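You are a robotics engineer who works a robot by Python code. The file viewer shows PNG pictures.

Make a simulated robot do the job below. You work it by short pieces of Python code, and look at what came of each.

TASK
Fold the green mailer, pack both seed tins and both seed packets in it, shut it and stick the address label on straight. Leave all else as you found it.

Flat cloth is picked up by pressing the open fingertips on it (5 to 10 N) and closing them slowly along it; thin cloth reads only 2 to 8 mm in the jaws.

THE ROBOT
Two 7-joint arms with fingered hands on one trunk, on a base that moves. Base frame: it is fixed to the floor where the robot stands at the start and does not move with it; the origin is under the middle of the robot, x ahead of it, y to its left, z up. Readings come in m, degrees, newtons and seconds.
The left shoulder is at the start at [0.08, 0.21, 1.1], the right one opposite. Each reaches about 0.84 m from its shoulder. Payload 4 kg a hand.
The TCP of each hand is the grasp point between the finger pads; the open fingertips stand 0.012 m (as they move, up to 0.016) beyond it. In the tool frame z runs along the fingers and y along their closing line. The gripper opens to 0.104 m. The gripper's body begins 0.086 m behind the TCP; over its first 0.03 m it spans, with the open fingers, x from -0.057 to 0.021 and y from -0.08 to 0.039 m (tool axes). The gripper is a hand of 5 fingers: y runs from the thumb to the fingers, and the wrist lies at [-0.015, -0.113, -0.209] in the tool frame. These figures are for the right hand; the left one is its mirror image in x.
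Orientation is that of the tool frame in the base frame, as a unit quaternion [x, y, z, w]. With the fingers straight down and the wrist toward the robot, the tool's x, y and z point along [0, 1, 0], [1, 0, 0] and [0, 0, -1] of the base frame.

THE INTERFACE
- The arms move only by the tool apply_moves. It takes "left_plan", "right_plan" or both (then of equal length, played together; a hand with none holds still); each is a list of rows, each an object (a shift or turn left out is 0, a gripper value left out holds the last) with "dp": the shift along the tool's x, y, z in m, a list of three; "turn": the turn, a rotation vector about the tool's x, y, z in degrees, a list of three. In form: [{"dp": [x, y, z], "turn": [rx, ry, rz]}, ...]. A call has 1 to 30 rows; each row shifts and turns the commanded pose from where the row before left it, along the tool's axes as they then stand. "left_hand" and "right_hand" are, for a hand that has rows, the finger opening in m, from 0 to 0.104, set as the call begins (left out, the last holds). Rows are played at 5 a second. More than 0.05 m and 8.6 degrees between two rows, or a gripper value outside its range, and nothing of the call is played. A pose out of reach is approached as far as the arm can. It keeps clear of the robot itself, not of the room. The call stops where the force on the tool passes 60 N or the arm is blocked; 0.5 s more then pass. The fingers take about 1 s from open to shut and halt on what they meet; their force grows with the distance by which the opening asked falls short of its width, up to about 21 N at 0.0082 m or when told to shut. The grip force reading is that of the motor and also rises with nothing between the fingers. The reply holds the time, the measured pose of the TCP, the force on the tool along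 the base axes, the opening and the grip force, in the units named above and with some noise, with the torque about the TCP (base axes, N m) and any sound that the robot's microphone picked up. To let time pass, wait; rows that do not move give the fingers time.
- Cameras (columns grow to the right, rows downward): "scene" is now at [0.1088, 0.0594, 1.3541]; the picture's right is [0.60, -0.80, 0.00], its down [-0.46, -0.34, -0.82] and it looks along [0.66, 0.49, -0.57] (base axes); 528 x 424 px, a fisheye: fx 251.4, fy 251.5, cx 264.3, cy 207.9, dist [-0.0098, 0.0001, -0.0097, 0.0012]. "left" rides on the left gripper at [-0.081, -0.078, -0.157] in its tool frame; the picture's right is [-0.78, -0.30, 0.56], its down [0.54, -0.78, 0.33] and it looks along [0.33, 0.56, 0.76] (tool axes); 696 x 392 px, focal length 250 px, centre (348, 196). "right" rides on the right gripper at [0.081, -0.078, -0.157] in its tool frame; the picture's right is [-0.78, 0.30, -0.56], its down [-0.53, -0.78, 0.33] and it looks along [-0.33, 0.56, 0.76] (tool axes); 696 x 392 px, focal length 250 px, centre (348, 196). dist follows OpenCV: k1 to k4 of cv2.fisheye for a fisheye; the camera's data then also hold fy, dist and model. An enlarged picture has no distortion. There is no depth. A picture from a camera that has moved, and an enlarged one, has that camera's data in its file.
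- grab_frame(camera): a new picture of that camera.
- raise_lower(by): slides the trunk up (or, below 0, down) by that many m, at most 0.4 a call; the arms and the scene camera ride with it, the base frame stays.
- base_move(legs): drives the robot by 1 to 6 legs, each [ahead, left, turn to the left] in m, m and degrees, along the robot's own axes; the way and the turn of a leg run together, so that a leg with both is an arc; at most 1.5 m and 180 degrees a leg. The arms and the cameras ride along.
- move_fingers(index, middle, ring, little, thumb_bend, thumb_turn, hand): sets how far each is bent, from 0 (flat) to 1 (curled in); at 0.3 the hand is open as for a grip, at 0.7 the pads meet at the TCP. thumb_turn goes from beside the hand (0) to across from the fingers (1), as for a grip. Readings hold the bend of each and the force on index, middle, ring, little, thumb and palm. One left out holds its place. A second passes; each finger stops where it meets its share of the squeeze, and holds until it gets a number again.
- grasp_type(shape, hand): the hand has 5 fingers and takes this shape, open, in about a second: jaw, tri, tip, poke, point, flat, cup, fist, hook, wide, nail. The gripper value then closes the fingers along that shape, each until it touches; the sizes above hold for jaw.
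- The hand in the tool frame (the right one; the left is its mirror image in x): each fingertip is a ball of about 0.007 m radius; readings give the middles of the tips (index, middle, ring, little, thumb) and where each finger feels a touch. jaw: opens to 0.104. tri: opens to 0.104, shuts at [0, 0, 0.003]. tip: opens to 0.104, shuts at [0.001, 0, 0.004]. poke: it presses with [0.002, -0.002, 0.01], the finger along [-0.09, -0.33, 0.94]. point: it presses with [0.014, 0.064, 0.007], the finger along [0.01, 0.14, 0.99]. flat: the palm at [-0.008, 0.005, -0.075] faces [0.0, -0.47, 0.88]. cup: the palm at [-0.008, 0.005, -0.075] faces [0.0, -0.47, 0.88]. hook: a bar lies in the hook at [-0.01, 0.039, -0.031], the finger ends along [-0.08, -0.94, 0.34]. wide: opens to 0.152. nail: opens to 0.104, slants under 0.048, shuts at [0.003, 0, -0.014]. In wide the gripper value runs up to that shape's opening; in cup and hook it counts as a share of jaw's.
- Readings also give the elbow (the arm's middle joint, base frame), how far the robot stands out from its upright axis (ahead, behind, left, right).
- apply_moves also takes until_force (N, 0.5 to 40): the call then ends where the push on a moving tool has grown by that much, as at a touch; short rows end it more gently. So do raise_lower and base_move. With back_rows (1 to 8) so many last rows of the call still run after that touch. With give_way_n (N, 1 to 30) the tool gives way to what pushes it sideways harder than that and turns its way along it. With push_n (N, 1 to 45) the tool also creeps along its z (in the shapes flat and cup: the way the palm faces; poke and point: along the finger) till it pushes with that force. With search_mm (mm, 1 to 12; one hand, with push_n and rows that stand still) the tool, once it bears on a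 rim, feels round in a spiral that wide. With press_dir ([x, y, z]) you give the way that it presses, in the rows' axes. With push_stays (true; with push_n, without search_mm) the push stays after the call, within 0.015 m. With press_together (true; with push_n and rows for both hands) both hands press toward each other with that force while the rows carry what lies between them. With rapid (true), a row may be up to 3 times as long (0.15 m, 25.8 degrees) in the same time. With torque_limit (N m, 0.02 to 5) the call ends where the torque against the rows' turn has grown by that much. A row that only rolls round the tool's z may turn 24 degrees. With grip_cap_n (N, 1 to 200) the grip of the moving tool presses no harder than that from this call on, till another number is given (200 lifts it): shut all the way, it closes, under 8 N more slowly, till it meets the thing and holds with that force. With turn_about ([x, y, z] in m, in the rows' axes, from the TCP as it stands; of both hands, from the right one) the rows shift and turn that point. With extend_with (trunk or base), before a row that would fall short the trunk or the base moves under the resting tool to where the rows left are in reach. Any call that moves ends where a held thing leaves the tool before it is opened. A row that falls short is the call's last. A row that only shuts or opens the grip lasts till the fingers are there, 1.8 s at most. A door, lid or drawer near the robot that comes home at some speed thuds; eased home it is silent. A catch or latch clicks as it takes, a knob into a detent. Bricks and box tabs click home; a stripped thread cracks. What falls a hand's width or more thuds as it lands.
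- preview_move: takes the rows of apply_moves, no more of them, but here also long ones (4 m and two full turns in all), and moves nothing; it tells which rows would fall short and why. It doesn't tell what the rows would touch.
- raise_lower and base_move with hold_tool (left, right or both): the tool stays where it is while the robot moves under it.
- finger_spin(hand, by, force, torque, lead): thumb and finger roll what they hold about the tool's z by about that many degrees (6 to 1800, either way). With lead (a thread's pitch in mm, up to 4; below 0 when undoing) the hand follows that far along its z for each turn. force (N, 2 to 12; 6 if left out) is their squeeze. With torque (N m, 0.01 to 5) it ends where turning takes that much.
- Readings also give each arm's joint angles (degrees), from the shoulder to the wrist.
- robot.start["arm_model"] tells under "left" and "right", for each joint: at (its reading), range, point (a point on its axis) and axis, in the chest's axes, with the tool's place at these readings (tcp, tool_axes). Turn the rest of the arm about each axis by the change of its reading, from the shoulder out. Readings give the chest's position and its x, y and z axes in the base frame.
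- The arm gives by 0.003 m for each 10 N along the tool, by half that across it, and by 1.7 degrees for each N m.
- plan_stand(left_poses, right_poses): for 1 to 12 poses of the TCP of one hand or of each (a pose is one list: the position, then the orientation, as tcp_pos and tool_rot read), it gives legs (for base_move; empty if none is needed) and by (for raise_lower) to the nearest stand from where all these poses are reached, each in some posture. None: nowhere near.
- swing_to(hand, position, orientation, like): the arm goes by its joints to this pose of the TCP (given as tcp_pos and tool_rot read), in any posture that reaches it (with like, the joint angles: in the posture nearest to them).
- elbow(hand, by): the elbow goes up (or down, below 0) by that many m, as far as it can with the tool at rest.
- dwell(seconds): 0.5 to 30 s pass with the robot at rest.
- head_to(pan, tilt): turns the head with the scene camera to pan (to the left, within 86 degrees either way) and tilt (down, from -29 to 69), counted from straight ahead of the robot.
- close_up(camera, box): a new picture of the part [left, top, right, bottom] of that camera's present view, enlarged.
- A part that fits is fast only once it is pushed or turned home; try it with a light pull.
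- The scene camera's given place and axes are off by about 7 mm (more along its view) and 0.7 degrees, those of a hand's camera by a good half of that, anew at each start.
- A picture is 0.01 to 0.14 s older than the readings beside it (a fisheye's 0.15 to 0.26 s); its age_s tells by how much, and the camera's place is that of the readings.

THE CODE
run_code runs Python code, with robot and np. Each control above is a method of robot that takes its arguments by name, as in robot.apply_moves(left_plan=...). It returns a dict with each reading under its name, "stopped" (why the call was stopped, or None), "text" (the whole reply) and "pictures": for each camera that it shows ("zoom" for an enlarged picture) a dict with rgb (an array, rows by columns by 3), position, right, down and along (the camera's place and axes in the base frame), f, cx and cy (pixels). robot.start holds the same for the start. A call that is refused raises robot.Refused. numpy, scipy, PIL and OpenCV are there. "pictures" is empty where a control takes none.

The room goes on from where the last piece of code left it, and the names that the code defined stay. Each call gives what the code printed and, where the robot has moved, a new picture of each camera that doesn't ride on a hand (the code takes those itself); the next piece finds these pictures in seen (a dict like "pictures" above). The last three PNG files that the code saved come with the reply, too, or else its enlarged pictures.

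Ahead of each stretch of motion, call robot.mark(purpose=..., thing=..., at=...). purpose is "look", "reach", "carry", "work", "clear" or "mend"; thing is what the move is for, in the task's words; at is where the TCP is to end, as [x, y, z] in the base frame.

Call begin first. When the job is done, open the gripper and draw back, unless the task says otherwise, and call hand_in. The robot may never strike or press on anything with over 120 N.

Request:
begin()

```text
The code runs in /workdir/runs/start0.
time: 0.0
left_tcp_pos: [0.3641, 0.3779, 1.0175]
left_tool_rot: [0.707, 0.707, -0.001, 0.001]
left_contact_force: [0.2, 0.0, -0.5]
left_wrist_torque: [0.01, -0.01, -0.02]
left_width: 0.1036
left_gripper_force: 0.0
left_shape: jaw
left_bend: [0.3, 0.3, 0.3, 0.3, 0.3, 0.97]
left_finger forces: [0.0, 0.0, 0.0, 0.0, 0.1, 0.0]
left_fingertips: [[-0.0058, 0.0584, 0.0033], [0.0106, 0.0583, 0.004], [0.0281, 0.0597, 0.0004], [0.0428, 0.0565, -0.0193], [0.0, -0.0592, 0.0018]]
left_joint angles: [78.4, 67.2, -32.5, 117.3, 73.7, -115.3, 14.4]
left_elbow: [0.1255, 0.4768, 0.968]
right_tcp_pos: [0.4719, 0.0748, 1.0678]
right_tool_rot: [0.707, 0.707, -0.001, 0.001]
right_contact_force: [-0.8, -0.3, 0.4]
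right_wrist_torque: [0.0, 0.01, -0.01]
right_width: 0.1036
right_gripper_force: 0.1
right_shape: jaw
right_bend: [0.3, 0.3, 0.3, 0.3, 0.3, 0.97]
right_finger forces: [0.0, 0.0, 0.0, 0.0, 0.1, 0.1]
right_fingertips: [[0.0058, 0.0577, 0.0029], [-0.0115, 0.0588, 0.0037], [-0.028, 0.0588, -0.0006], [-0.0432, 0.0574, -0.0189], [0.0012, -0.0591, 0.0018]]
right_joint angles: [-57.1, 75.6, 18.2, 82.7, -50.4, -115.4, 8.5]
right_elbow: [0.2298, 0.034, 1.0051]
trunk travel left (down, up): [-0.475, 0.365]
robot x, y, heading: [0.0012, 0.0011, -0.2]
stands out: [0.549, 0.27, 0.546, 0.297]
chest position: [0.0033, 0.0023, 1.1003]
chest axes: [[1.0, 0.0, -0.002], [0.0, 1.0, -0.002], [0.002, 0.002, 1.0]]
head pan, tilt: [36.7, 34.8]
at 0 s; pictures: scene
```

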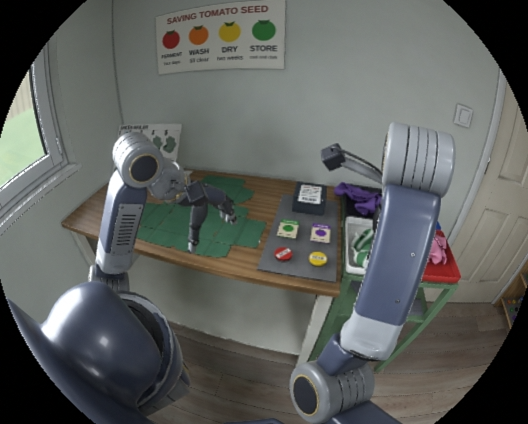

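```python
import numpy as np, cv2
from PIL import Image
s=robot.start
print(s.keys())
for k,v in s['pictures']['scene'].items():
    if k!='rgb': print(k,v)
print(s['arm_model'])
def sv(p,name,sc=1):
    im=Image.fromarray(np.asarray(p['rgb']).astype(np.uint8))
    if sc!=1: im=im.resize((int(im.width*sc),int(im.height*sc)),Image.LANCZOS)
    im.save(name)
z1=robot.close_up(camera='scene',box=[110,150,280,285])
z2=robot.close_up(camera='scene',box=[245,170,365,290])
z3=robot.close_up(camera='scene',box=[105,110,200,185])
for k,v in z1['pictures']['zoom'].items():
    print(k, v.shape if k=='rgb' else v)
```

```text
dict_keys(['stopped', 'text', 'time', 'left_tcp_pos', 'left_tool_rot', 'left_contact_force', 'left_wrist_torque', 'left_width', 'left_gripper_force', 'left_shape', 'left_bend', 'left_finger forces', 'left_fingertips', 'left_joint angles', 'left_elbow', 'right_tcp_pos', 'right_tool_rot', 'right_contact_force', 'right_wrist_torque', 'right_width', 'right_gripper_force', 'right_shape', 'right_bend', 'right_finger forces', 'right_fingertips', 'right_joint angles', 'right_elbow', 'trunk travel left (down, up)', 'robot x, y, heading', 'stands out', 'chest position', 'chest axes', 'head pan, tilt', 'pictures', 'arm_model'])
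position [0.1088 0.0594 1.3541]
right [ 5.970e-01 -8.023e-01  4.000e-04]
down [-0.4591 -0.342  -0.8199]
along [ 0.6579  0.4893 -0.5725]
f 251.4
cx 264.3
cy 207.9
fy 251.5
dist [-0.0098  0.0001 -0.0097  0.0012]
model fisheye
age_s 0.238
{'left': {'at': [78.39, 67.24, -32.49, 117.27, 73.71, -115.32, 14.42], 'range': [[-107.0, 107.0], [-66.0, 124.0], [-147.0, 147.0], [2.0, 147.0], [-164.0, 164.0], [-115.0, 115.0], [-172.0, 172.0]], 'point': [[0.0777, 0.2077, 0.0707], [0.0778, 0.2078, 0.0007], [0.0946, 0.2892, -0.034], [0.1219, 0.4748, -0.1304], [0.1553, 0.435, -0.0472], [0.245, 0.3886, 0.1301], [0.2872, 0.3887, 0.0743]], 'axis': [[-0.002, -0.002, 1.0], [0.9795, -0.2012, 0.0016], [-0.1863, -0.904, 0.3848], [0.7854, -0.3723, -0.4945], [-0.4393, 0.2276, -0.869], [-0.1983, -0.9681, -0.1533], [-0.6041, -0.0024, 0.7969]], 'slides': [False, False, False, False, False, False, False], 'tcp': [0.359, 0.3742, -0.0789], 'tool_axes': [[-0.0001, 1.0, 0.003], [1.0, 0.0, 0.0029], [0.0029, 0.003, -1.0]]}, 'right': {'at': [-57.13, 75.57, 18.25, 82.67, -50.44, -115.36, 8.45], 'range': [[-107.0, 107.0], [-66.0, 124.0], [-147.0, 147.0], [2.0, 147.0], [-164.0, 164.0], [-115.0, 115.0], [-172.0, 172.0]], 'point': [[0.0777, -0.2123, 0.0698], [0.0778, -0.2122, -0.0002], [0.1252, -0.1389, -0.0223], [0.2279, 0.0315, -0.0925], [0.262, 0.0279, -0.0007], [0.3545, 0.0546, 0.1792], [0.3968, 0.0547, 0.1234]], 'axis': [[0.002, 0.002, -1.0], [0.8399, -0.5428, 0.0006], [0.5262, 0.8139, -0.2465], [0.7559, -0.5804, -0.3029], [0.4535, 0.1306, 0.8816], [0.1174, -0.9893, 0.0861], [0.6042, 0.0023, -0.7968]], 'slides': [False, False, False, False, False, False, False], 'tcp': [0.4686, 0.0702, -0.0296], 'tool_axes': [[-0.0003, 1.0, 0.0027], [1.0, 0.0003, 0.003], [0.003, 0.0027, -1.0]]}}
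position [0.1088 0.0594 1.3541]
right [ 5.970e-01 -8.023e-01  4.000e-04]
down [-0.4591 -0.342  -0.8199]
along [ 0.6579  0.4893 -0.5725]
f 657.5
cx 485.2
cy 231.9
age_s 0.238
rgb (528, 528, 3)
at 0 s; pictures: 002_zoom.png, 003_zoom.png, 004_zoom.png
```

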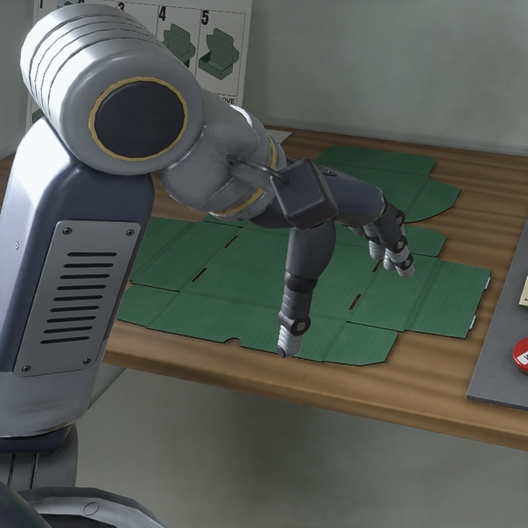

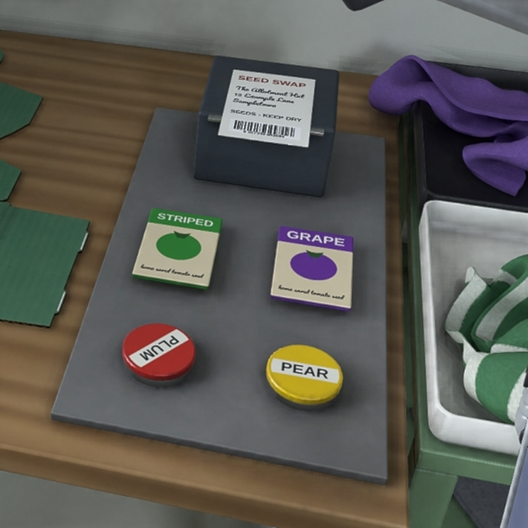

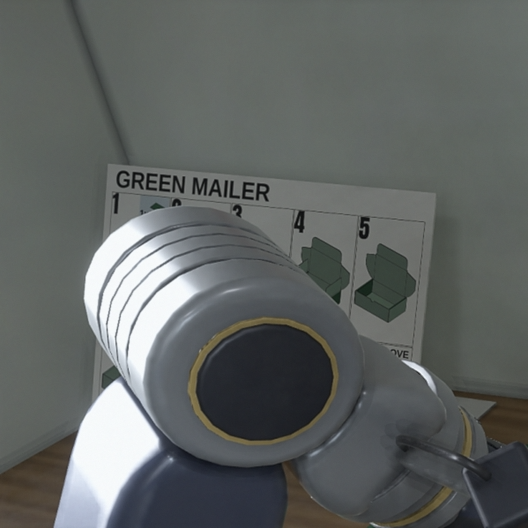

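```python
L=robot.grab_frame(camera='left')['pictures']['left']
R=robot.grab_frame(camera='right')['pictures']['right']
sv(L,'L.png',1.6); sv(R,'R.png',1.6)
S0=s['pictures']['scene']; sv(S0,'S.png',2.2)
def ray(p,u,v):
    x=(u-p['cx'])/p['f']; y=(v-p['cy'])/p.get('fy',p['f'])
    if p.get('model')=='fisheye':
        td=np.hypot(x,y); k=p['dist']; t=td
        for i in range(20):
            t=td/(1+k[0]*t**2+k[1]*t**4+k[2]*t**6+k[3]*t**8)
        sn=np.sin(t)/max(td,1e-9)
        d=np.array([x*sn,y*sn,np.cos(t)])
    else: d=np.array([x,y,1.0])
    d=d[0]*np.array(p['right'])+d[1]*np.array(p['down'])+d[2]*np.array(p['along'])
    return d/np.linalg.norm(d)
def hit(p,u,v,z):
    d=ray(p,u,v); o=np.array(p['position']); return o+d*(z-o[2])/d[2]
def proj(p,P):
    P=np.array(P,float)-np.array(p['position'])
    c=np.array([P@np.array(p['right']),P@np.array(p['down']),P@np.array(p['along'])])
    if p.get('model')=='fisheye':
        r=np.hypot(c[0],c[1]); t=np.arctan2(r,c[2]); k=p['dist']
        td=t*(1+k[0]*t**2+k[1]*t**4+k[2]*t**6+k[3]*t**8)
        return np.array([p['cx']+p['f']*td*c[0]/r,p['cy']+p['fy']*td*c[1]/r])
    return np.array([p['cx']+p['f']*c[0]/c[2],p['cy']+p['f']*c[1]/c[2]])
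def tri(*obs):
    A=np.zeros((3,3));b=np.zeros(3)
    for p,u,v in obs:
        d=ray(p,u,v);o=np.array(p['position']);M=np.eye(3)-np.outer(d,d);A+=M;b+=M@o
    X=np.linalg.solve(A,b)
    return X,[float(np.linalg.norm(np.cross(X-np.array(p['position']),ray(p,u,v)))) for p,u,v in obs]
for k in (L,R): print({a:b for a,b in k.items() if a!='rgb'})
```

```text
{'position': array([0.285 , 0.2984, 1.1745]), 'right': array([-0.2965, -0.7768, -0.5557]), 'down': array([-0.7775,  0.5342, -0.3318]), 'along': array([ 0.5545,  0.3337, -0.7624]), 'f': 249.6, 'cx': 348.0, 'cy': 196.0, 'age_s': 0.037}
{'position': array([0.3952, 0.155 , 1.2253]), 'right': array([ 0.2969, -0.7756,  0.5569]), 'down': array([-0.7776, -0.5348, -0.3305]), 'along': array([ 0.5543, -0.335 , -0.7619]), 'f': 249.6, 'cx': 348.0, 'cy': 196.0, 'age_s': 0.023}
at 0 s; pictures: L.png, R.png, S.png
```

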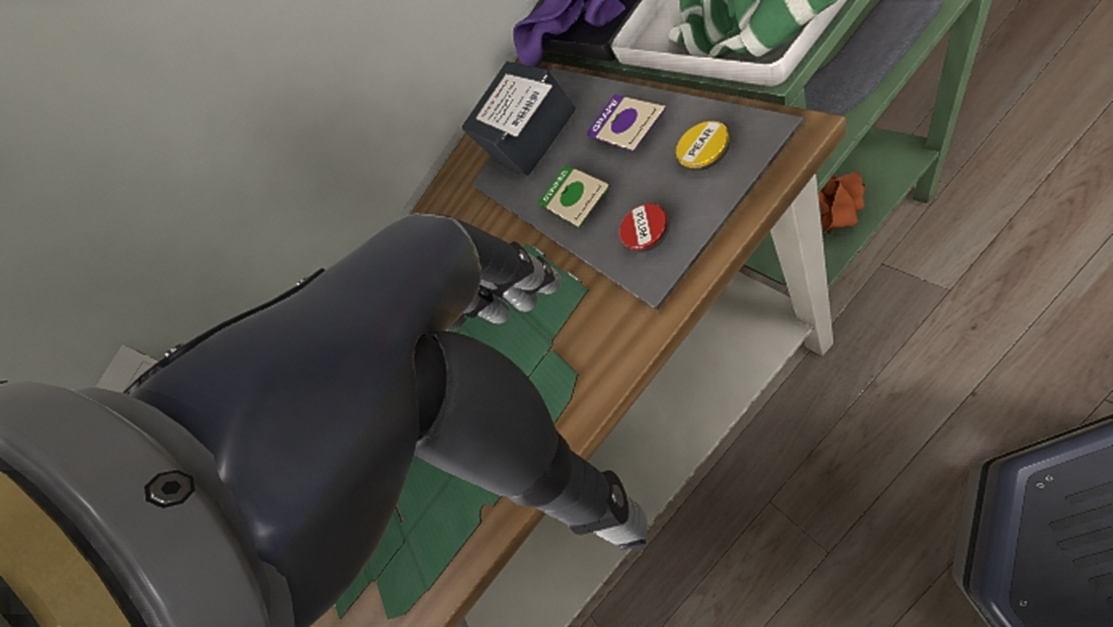

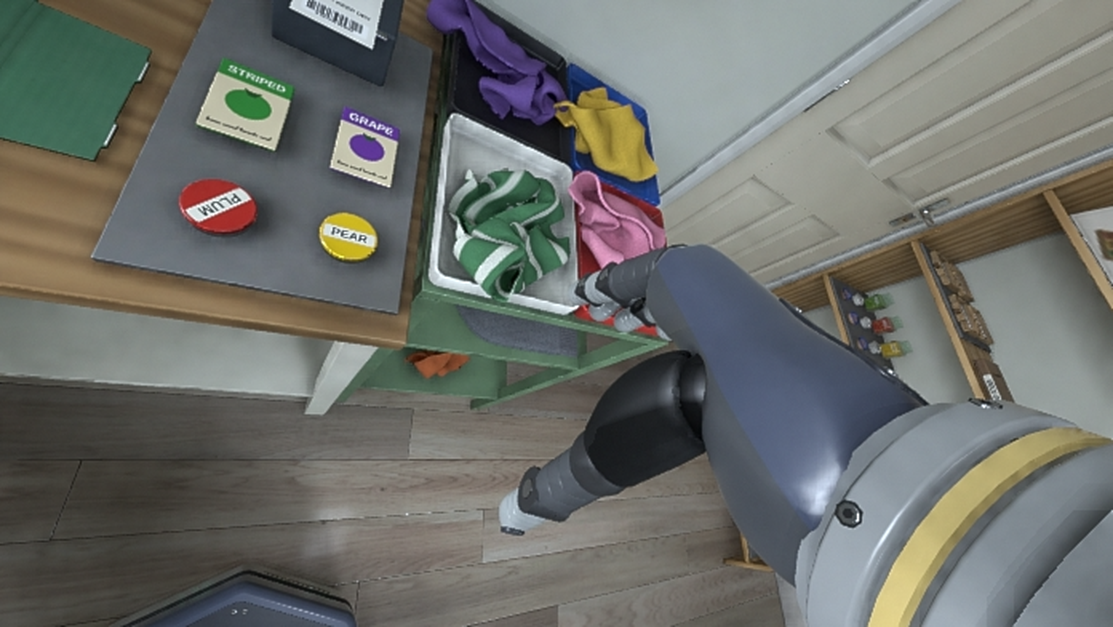

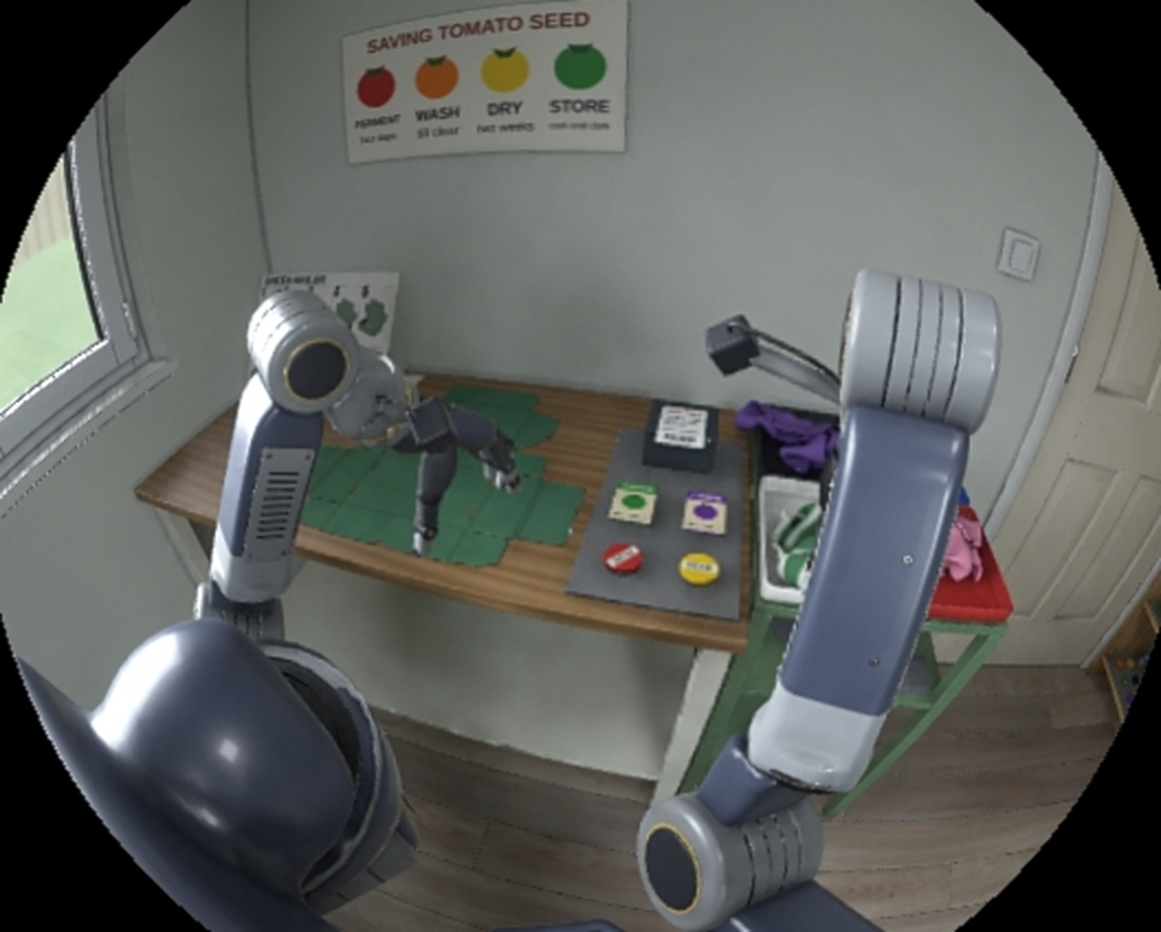

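```python
def Lp(u,v): return (L,u/1.6,v/1.6)
def Rp(u,v): return (R,u/1.6,v/1.6)
def Sp(u,v): return (S0,u/2.2,v/2.2)
pts={'plum':[Lp(643,226),Rp(218,205),Sp(622,557)],'pear':[Lp(702,143),Rp(348,236),Sp(699,567)],
'matFL':[Lp(657,306),Rp(92,257),Sp(567,592)],'matFR':[Lp(803,116),Rp(398,313),Sp(740,617)],
'tabcornerFR':[Lp(845,117),Rp(407,343),Sp(748,644)],
'blankRF':[Lp(551,349),Rp(95,160)] ,'blankRB':[Lp(587,288),Rp(151,49),Sp(584,488)],
'striped':[Lp(572,194),Rp(249,104),Sp(634,502)],'grape':[Lp(624,121),Rp(367,147),Sp(706,511)]}
for k,o in pts.items():
    X,e=tri(*o); print(k,X.round(4),np.round(e,4))
```

```text
plum [0.571  0.3232 0.8225] [0.0038 0.006  0.0093]
pear [0.6085 0.2273 0.8311] [0.0028 0.0061 0.0084]
matFL [0.4903 0.3567 0.8011] [0.0047 0.0044 0.0081]
matFR [0.5702 0.1466 0.8192] [0.0026 0.0057 0.0073]
tabcornerFR [0.5515 0.1213 0.8039] [0.004  0.0067 0.0091]
blankRF [0.7027 0.6229 0.4834] [0.0207 0.0207]
blankRB [0.5795 0.4009 0.8772] [0.0591 0.0477 0.0169]
striped [0.682  0.3749 0.8213] [0.0034 0.006  0.0092]
grape [0.7177 0.2726 0.8303] [0.0018 0.0058 0.0076]
at 0 s; pictures: none, as the robot has not moved
```

```python
def projN(p,P):
    P=P-np.array(p['position'])
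    c=np.stack([P@np.array(p['right']),P@np.array(p['down']),P@np.array(p['along'])],-1)
    if p.get('model')=='fisheye':
        r=np.hypot(c[...,0],c[...,1]); t=np.arctan2(r,c[...,2]); k=p['dist']
        td=t*(1+k[0]*t**2+k[1]*t**4+k[2]*t**6+k[3]*t**8)
        return p['cx']+p['f']*td*c[...,0]/r,p['cy']+p['fy']*td*c[...,1]/r
    zz=np.where(c[...,2]>1e-3,c[...,2],1e-3)
    return p['cx']+p['f']*c[...,0]/zz,p['cy']+p['f']*c[...,1]/zz
def ortho(p,o,ang,ar,br,z,res=0.001,grid=0.05):
    # a: ahead (up in the image), b: left
    ca,sa=np.cos(np.radians(ang)),np.sin(np.radians(ang))
    A=np.arange(ar[1],ar[0],-res);B=np.arange(br[1],br[0],-res)
    BB,AA=np.meshgrid(B,A)
    P=np.stack([o[0]+AA*ca-BB*sa,o[1]+AA*sa+BB*ca,np.full(AA.shape,z)],-1)
    u,v=projN(p,P)
    im=cv2.remap(np.asarray(p['rgb']).astype(np.uint8),u.astype(np.float32),v.astype(np.float32),cv2.INTER_CUBIC)
    im=np.ascontiguousarray(im)
    if grid:
        ov=im.copy()
        for a in np.arange(np.ceil(ar[0]/grid)*grid,ar[1],grid):
            r=int(round((ar[1]-a)/res)); cv2.line(ov,(0,r),(im.shape[1],r),(255,255,0),1); cv2.putText(im,'%.2f'%a,(2,r-2),0,0.4,(255,255,255),1);cv2.putText(ov,'%.2f'%a,(2,r-2),0,0.4,(255,255,255),1)
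        for b in np.arange(np.ceil(br[0]/grid)*grid,br[1],grid):
            c=int(round((br[1]-b)/res)); cv2.line(ov,(c,0),(c,im.shape[0]),(255,255,0),1); cv2.putText(im,'%.2f'%b,(c+2,12),0,0.4,(255,255,255),1);cv2.putText(ov,'%.2f'%b,(c+2,12),0,0.4,(255,255,255),1)
        im=cv2.addWeighted(im,0.75,ov,0.25,0)
    return im
for uv in [(137,493),(748,644),(400,580),(750,400),(420,375)]:
    print(hit(*Sp(*uv),0.81))
im=ortho(S0,(0,0),20,(0.4,1.2),(-0.2,1.2),0.81,res=0.0012,grid=0.1)
Image.fromarray(im).save('o.png')
```

```text
[0.09996231 1.16630586 0.81      ]
[0.53695807 0.12502429 0.81      ]
[0.35291843 0.54852331 0.81      ]
[1.11563859 0.36563389 0.81      ]
[0.77744063 1.01795218 0.81      ]
at 0 s; pictures: o.png
```

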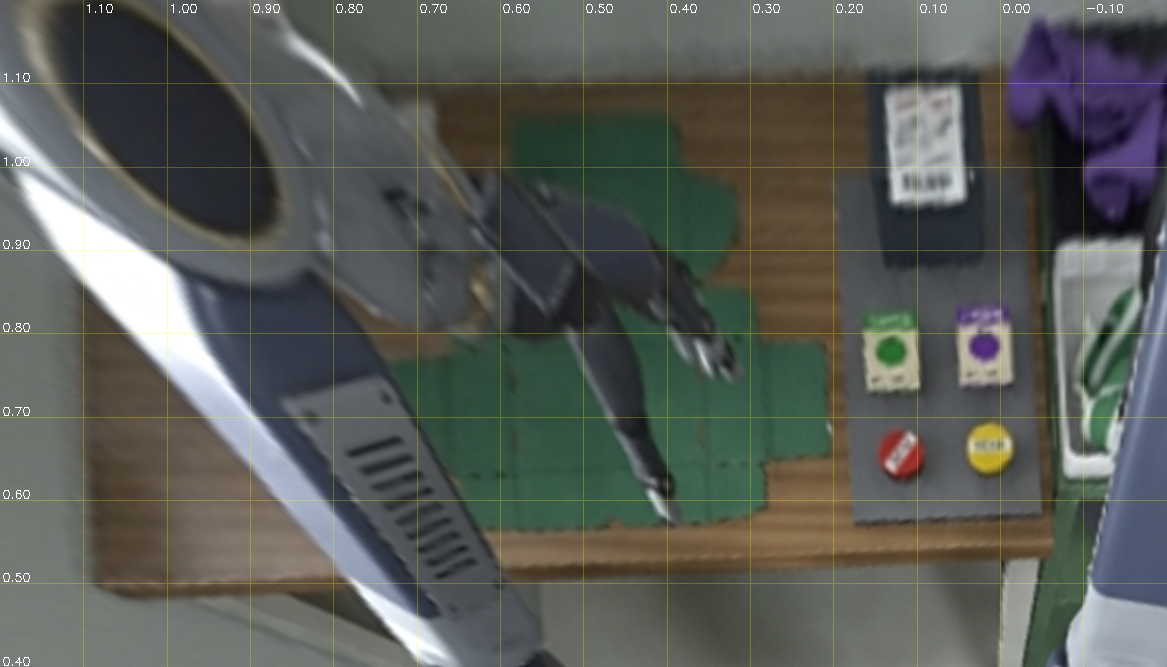

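```python
from scipy.spatial.transform import Rotation as Rot, Slerp
from scipy.optimize import least_squares
ang=np.radians(22.5); ea=np.array([np.cos(ang),np.sin(ang),0]); eb=np.array([-np.sin(ang),np.cos(ang),0])
def ab(P): return np.array([P@ea,P@eb,P[2]])
for uv in [(137,493),(748,644),(750,400),(420,375)]:
    print(ab(hit(*Sp(*uv),0.81)).round(3))
def hit_a(p,u,v,a):
    d=ray(p,u,v);o=np.array(p['position']);return o+d*(a-o@ea)/(d@ea)
def hit_b(p,u,v,b):
    d=ray(p,u,v);o=np.array(p['position']);return o+d*(b-o@eb)/(d@eb)
c=ab(hit_a(*Sp(262,230),1.18));print('corner',c)
print('sill',ab(hit_b(*Sp(175,365),c[1]-0.04)),ab(hit_b(*Sp(0,510),c[1]-0.04)))
print('card',ab(hit_a(*Sp(400,273),1.08)),ab(hit_a(*Sp(263,276),1.08)))
print('centre',ab(np.array([0.505,0.689,0.81])))
AM=s['arm_model']
def fk(side,q,full=False):
    m=AM[side]; Rm=np.eye(3); t=np.zeros(3); pts=[]
    for i in range(7):
        ax=np.array(m['axis'][i]);ax/=np.linalg.norm(ax); p=np.array(m['point'][i])
        pts.append(Rm@p+t)
        Ri=Rot.from_rotvec(ax*np.radians(q[i]-m['at'][i])).as_matrix()
        t=Rm@(p-Ri@p)+t; Rm=Rm@Ri
    P=Rm@np.array(m['tcp'])+t; T=Rm@np.array(m['tool_axes']).T
    return (P,T,np.array(pts)) if full else (P,T)
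for sd in ('left','right'):
    print(sd, fk(sd,[0,0,0,0,0,0,0],True))
```

```text
[0.539 1.039 0.81 ]
[ 0.544 -0.09   0.81 ]
[ 1.171 -0.089  0.81 ]
[1.108 0.643 0.81 ]
corner [1.18       1.13238965 1.16466714]
sill [0.77956983 1.09238965 0.97063232] [0.25463054 1.09238965 0.96858212]
card [1.08       0.64025235 1.06256546] [1.08       1.05286018 1.06608456]
centre [0.73022805 0.44329786 0.81      ]
left (array([ 0.0439302 ,  0.19459192, -0.83489138]), array([[ 6.37747794e-05,  7.99870233e-01, -6.00182675e-01],
       [ 1.00000252e+00,  1.05267624e-03,  1.63057313e-03],
       [ 1.99105651e-03, -6.00179067e-01, -7.99872182e-01]]), array([[ 0.0777    ,  0.2077    ,  0.0707    ],
       [ 0.07779277,  0.20787113,  0.00070013],
       [ 0.07791717,  0.20802495, -0.08936791],
       [ 0.05829077,  0.20843705, -0.29936849],
       [ 0.07846593,  0.20872342, -0.39536183],
       [ 0.07882165,  0.20917684, -0.59940596],
       [ 0.07890266,  0.20922686, -0.66936653]]))
right (array([ 0.04435264, -0.19548298, -0.83563566]), array([[ 2.02167172e-05,  7.99921337e-01, -6.00113955e-01],
       [ 1.00000176e+00,  1.17010559e-03,  1.58169321e-03],
       [ 1.96326820e-03, -6.00111302e-01, -7.99923140e-01]]), array([[ 7.77000000e-02, -2.12300000e-01,  6.98000000e-02],
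       [ 7.77846944e-02, -2.12148114e-01, -1.99926838e-04],
       [ 7.80655213e-02, -2.11979313e-01, -9.02440973e-02],
       [ 5.84669645e-02, -2.11552440e-01, -3.00308860e-01],
       [ 7.86791047e-02, -2.11420094e-01, -3.96196616e-01],
       [ 7.91209614e-02, -2.10949891e-01, -6.00237626e-01],
       [ 7.92524310e-02, -2.10873696e-01, -6.70258458e-01]]))
at 0 s; pictures: none, as the robot has not moved
```

```python
def show(r,keys=None):
    print('t',r['time'],'stopped',r['stopped'])
    for sd in ('left','right'):
        print(sd,'pos',r[sd+'_tcp_pos'],'F',r[sd+'_contact_force'],'w',r[sd+'_width'],'g',r[sd+'_gripper_force'],'q',r[sd+'_joint angles'])
    print('base',r['robot x, y, heading'],'chest',r['chest position'])
tgt=0.25*ea+0.443*eb
d=tgt[:2]-np.array([0.0012,0.0011]); th=np.radians(22.7)
c_,s_=np.cos(-th/2+np.radians(0.2)),np.sin(-th/2+np.radians(0.2))
v=np.array([c_*d[0]-s_*d[1],s_*d[0]+c_*d[1]])/(np.sin(th/2)/(th/2))
print(tgt,v)
robot.mark(purpose='reach',thing='green mailer',at=[0.505,0.689,1.0])
r=robot.base_move(legs=[[float(v[0]),float(v[1]),22.7]]); show(r)
robot.mark(purpose='look',thing='green mailer',at=[0.505,0.689,1.0])
r=robot.head_to(pan=0,tilt=42); show(r)
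print(r['text'])
```

```text
[0.06144112 0.50494949 0.        ] [0.15756606 0.48586108]
t 3.6 stopped None
left pos [0.2432, 0.9922, 1.0174] F [-1.2, 0.1, 0.1] w 0.1036 g 0.0 q [78.4, 67.2, -32.5, 117.2, 73.8, -115.4, 14.4]
right pos [0.4626, 0.7545, 1.0686] F [0.1, -0.3, -0.2] w 0.1036 g 0.0 q [-57.1, 75.6, 18.3, 82.5, -50.4, -115.3, 8.5]
base [0.0553, 0.5066, 22.8] chest [0.0574, 0.5057, 1.0995]
t 5.0 stopped None
left pos [0.2439, 0.9927, 1.0179] F [1.2, 0.3, 0.8] w 0.1036 g 0.1 q [78.4, 67.2, -32.5, 117.3, 73.8, -115.4, 14.5]
right pos [0.4622, 0.7556, 1.0678] F [-0.4, 0.5, 0.5] w 0.1036 g 0.1 q [-57.1, 75.6, 18.2, 82.5, -50.4, -115.4, 8.4]
base [0.0554, 0.5067, 22.8] chest [0.0576, 0.5052, 1.0995]
time: 5.0
left_tcp_pos: [0.2439, 0.9927, 1.0179]
left_tool_rot: [0.553, 0.833, -0.001, 0.0]
left_contact_force: [1.2, 0.3, 0.8]
left_wrist_torque: [-0.02, -0.01, 0.02]
left_width: 0.1036
left_gripper_force: 0.1
left_shape: jaw
left_bend: [0.3, 0.3, 0.3, 0.3, 0.3, 0.97]
left_finger forces: [0.0, 0.0, 0.0, 0.1, 0.1, 0.0]
left_fingertips: [[-0.0058, 0.0584, 0.0033], [0.0106, 0.0583, 0.004], [0.0281, 0.0597, 0.0004], [0.0428, 0.0565, -0.0193], [0.0, -0.0592, 0.0018]]
left_joint angles: [78.4, 67.2, -32.5, 117.3, 73.8, -115.4, 14.5]
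left_elbow: [-0.0161, 0.992, 0.9682]
right_tcp_pos: [0.4622, 0.7556, 1.0678]
right_tool_rot: [0.553, 0.833, -0.002, 0.0]
right_contact_force: [-0.4, 0.5, 0.5]
right_wrist_torque: [-0.01, 0.0, 0.0]
right_width: 0.1036
right_gripper_force: 0.1
right_shape: jaw
right_bend: [0.3, 0.3, 0.3, 0.3, 0.3, 0.97]
right_finger forces: [0.0, 0.0, 0.1, 0.1, 0.1, 0.0]
right_fingertips: [[0.0058, 0.0577, 0.0029], [-0.0115, 0.0588, 0.0037], [-0.028, 0.0588, -0.0006], [-0.0432, 0.0574, -0.0189], [0.0012, -0.0591, 0.0018]]
right_joint angles: [-57.1, 75.6, 18.2, 82.5, -50.4, -115.4, 8.4]
right_elbow: [0.2557, 0.6256, 1.0084]
trunk travel left (down, up): [-0.475, 0.365]
robot x, y, heading: [0.0554, 0.5067, 22.8]
stands out: [0.549, 0.27, 0.546, 0.297]
chest position: [0.0576, 0.5052, 1.0995]
chest axes: [[0.9221, 0.387, -0.002], [-0.387, 0.9221, -0.0019], [0.0011, 0.0026, 1.0]]
head pan, tilt: [0.0, 42.0]
at 5 s; pictures: scene
```

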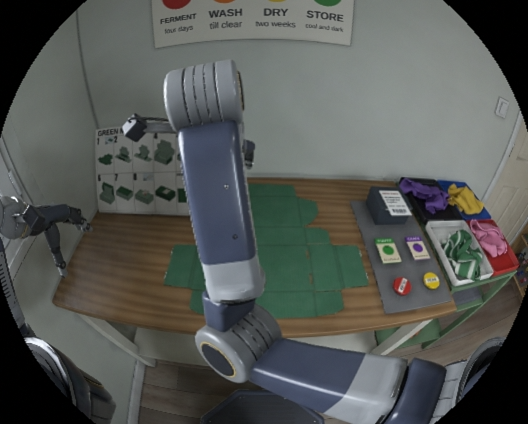

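```python
S1=seen['scene']
z1=robot.close_up(camera='scene',box=[92,120,190,218])
L1=robot.grab_frame(camera='left')['pictures']['left']
R1=robot.grab_frame(camera='right')['pictures']['right']
sv(z1['pictures']['zoom'],'z.png',2)
sv(L1,'L.png',1.6); sv(R1,'R.png',1.6)
```

```text
at 5 s; pictures: z.png, L.png, R.png
```

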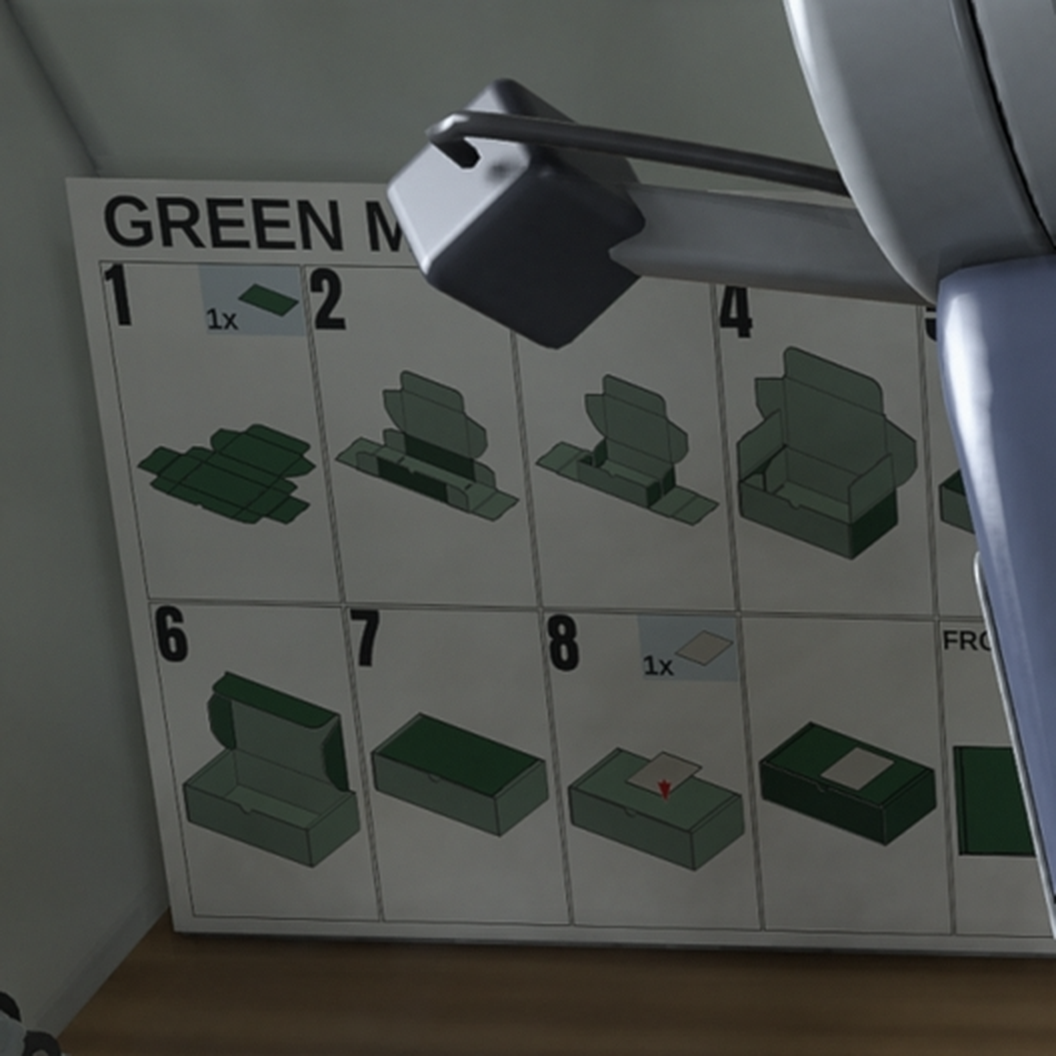

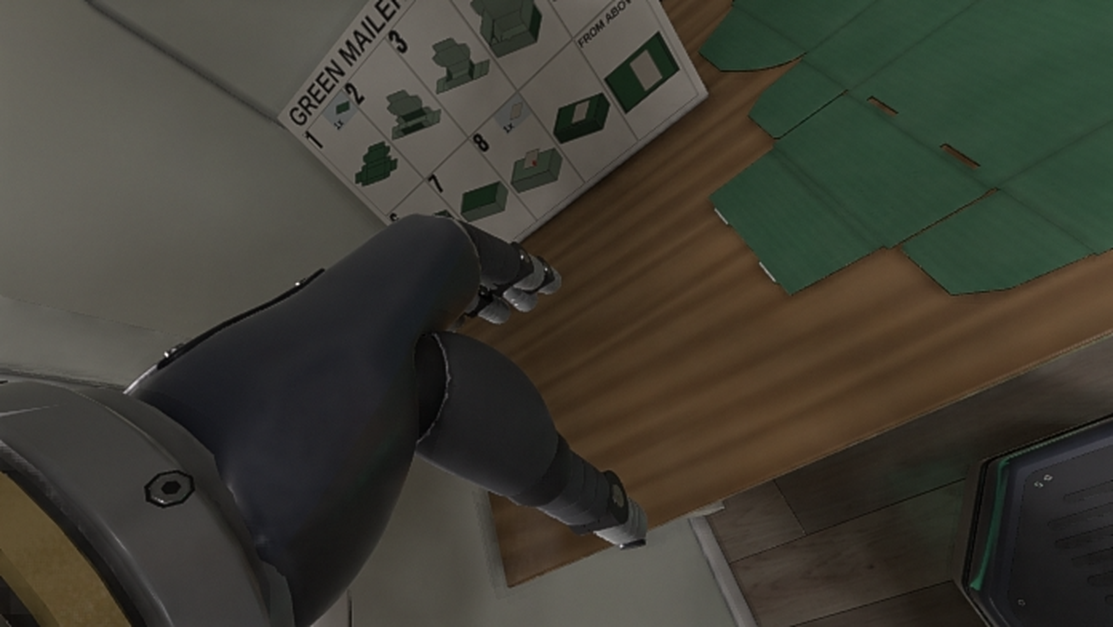

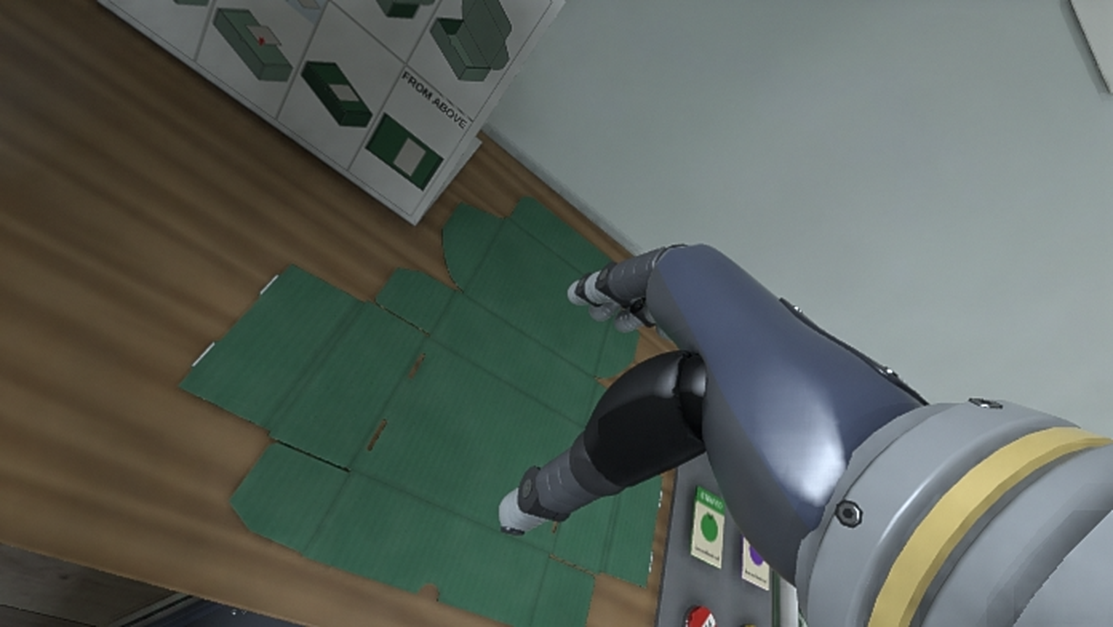

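```python
z1=robot.close_up(camera='left',box=[330,0,445,115])['pictures']['zoom']
z2=robot.close_up(camera='scene',box=[112,135,182,175])['pictures']['zoom']
z3=robot.close_up(camera='right',box=[170,0,350,140])['pictures']['zoom']
sv(z1,'z1.png',1.5);sv(z2,'z2.png',2);sv(z3,'z3.png',1.5)
```

```text
at 5 s; pictures: z1.png, z2.png, z3.png
```

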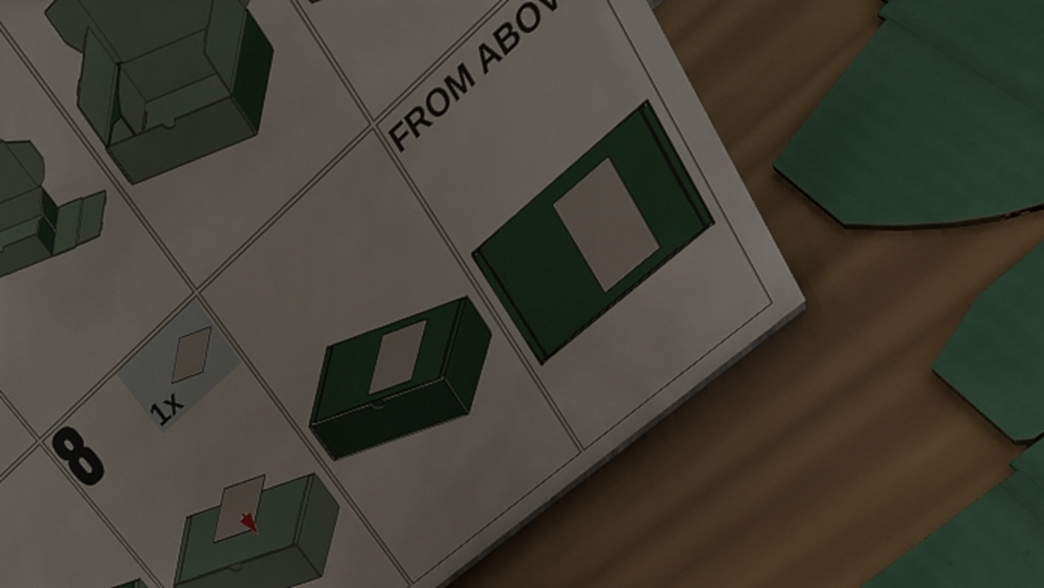

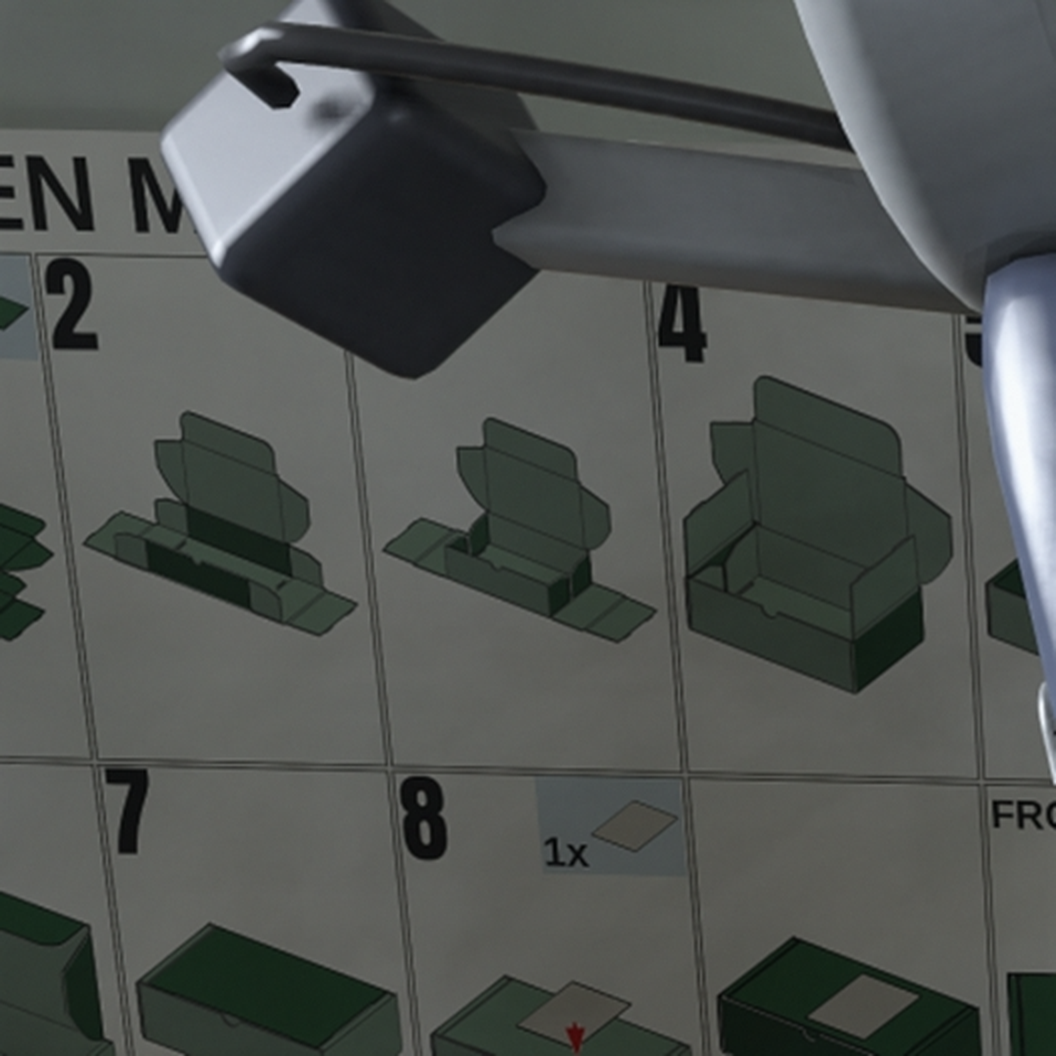

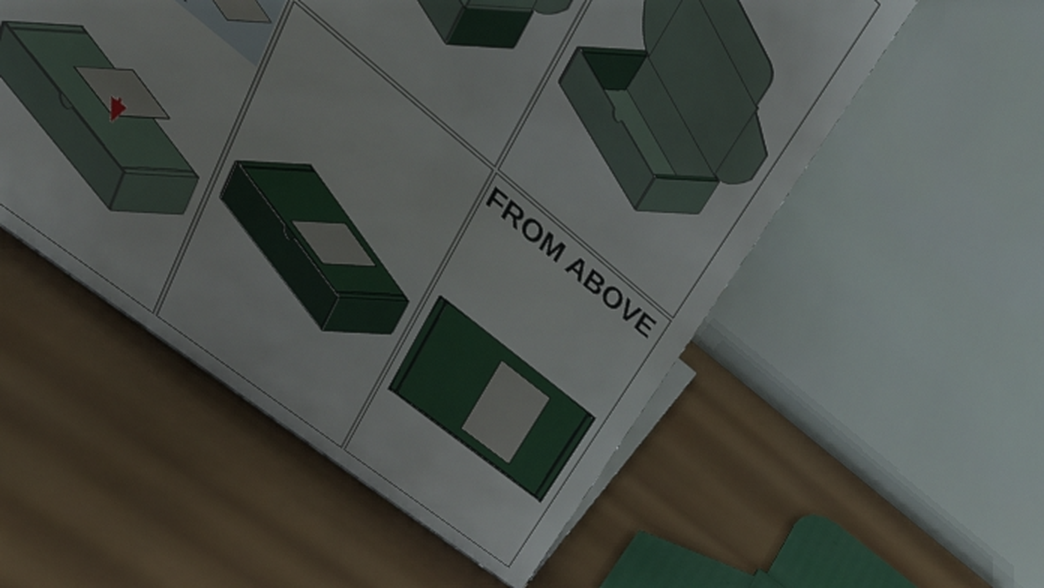

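```python
def Lp(u,v): return (L1,u/1.6,v/1.6)
def Rp(u,v): return (R1,u/1.6,v/1.6)
pts={'innerBL':[Lp(710,199),Rp(291,265)],'innerFL':[Lp(790,294),Rp(180,384)],'earFLout':[Lp(953,294),Rp(231,502)],'baseFL':[Lp(998,189),Rp(349,470)],'baseBL':[Lp(847,91),Rp(430,334)],'card':[Lp(708,95),Rp(415,224)]}
for k,o in pts.items():
    X,e=tri(*o); print(k,X.round(4),ab(X).round(4),np.round(e,4))
```

```text
innerBL [0.4814 0.9516 0.8068] [0.8089 0.6949 0.8068] [0.0032 0.0032]
innerFL [0.3605 0.9005 0.8039] [0.6776 0.694  0.8039] [0.0045 0.0045]
earFLout [0.3361 0.8026 0.8054] [0.6177 0.6128 0.8054] [0.0049 0.0049]
baseFL [0.4062 0.7627 0.8134] [0.6671 0.5492 0.8134] [0.006 0.006]
baseBL [0.5442 0.8207 0.8137] [0.8168 0.5499 0.8137] [0.0042 0.0042]
card [0.6136 0.9353 0.8161] [0.9248 0.6293 0.8161] [0.0027 0.0027]
at 5 s; pictures: none, as the robot has not moved
```

```python
C0=0.74*ea+0.44*eb
def enh(im,g=1.6):
    return np.clip(im.astype(float)*g,0,255).astype(np.uint8)
zR=robot.close_up(camera='right',box=[100,110,430,392])['pictures']['zoom']
zL=robot.close_up(camera='left',box=[420,0,696,200])['pictures']['zoom']
zS=robot.close_up(camera='scene',box=[160,170,375,330])['pictures']['zoom']
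for n,p in (('a',zR),('b',zL),('c',zS)):
    Image.fromarray(enh(ortho(p,C0,22.5,(-0.2,0.42),(-0.3,0.3),0.812,res=0.0006,grid=0.05))).save(n+'.png')
```

```text
at 5 s; pictures: a.png, b.png, c.png
```

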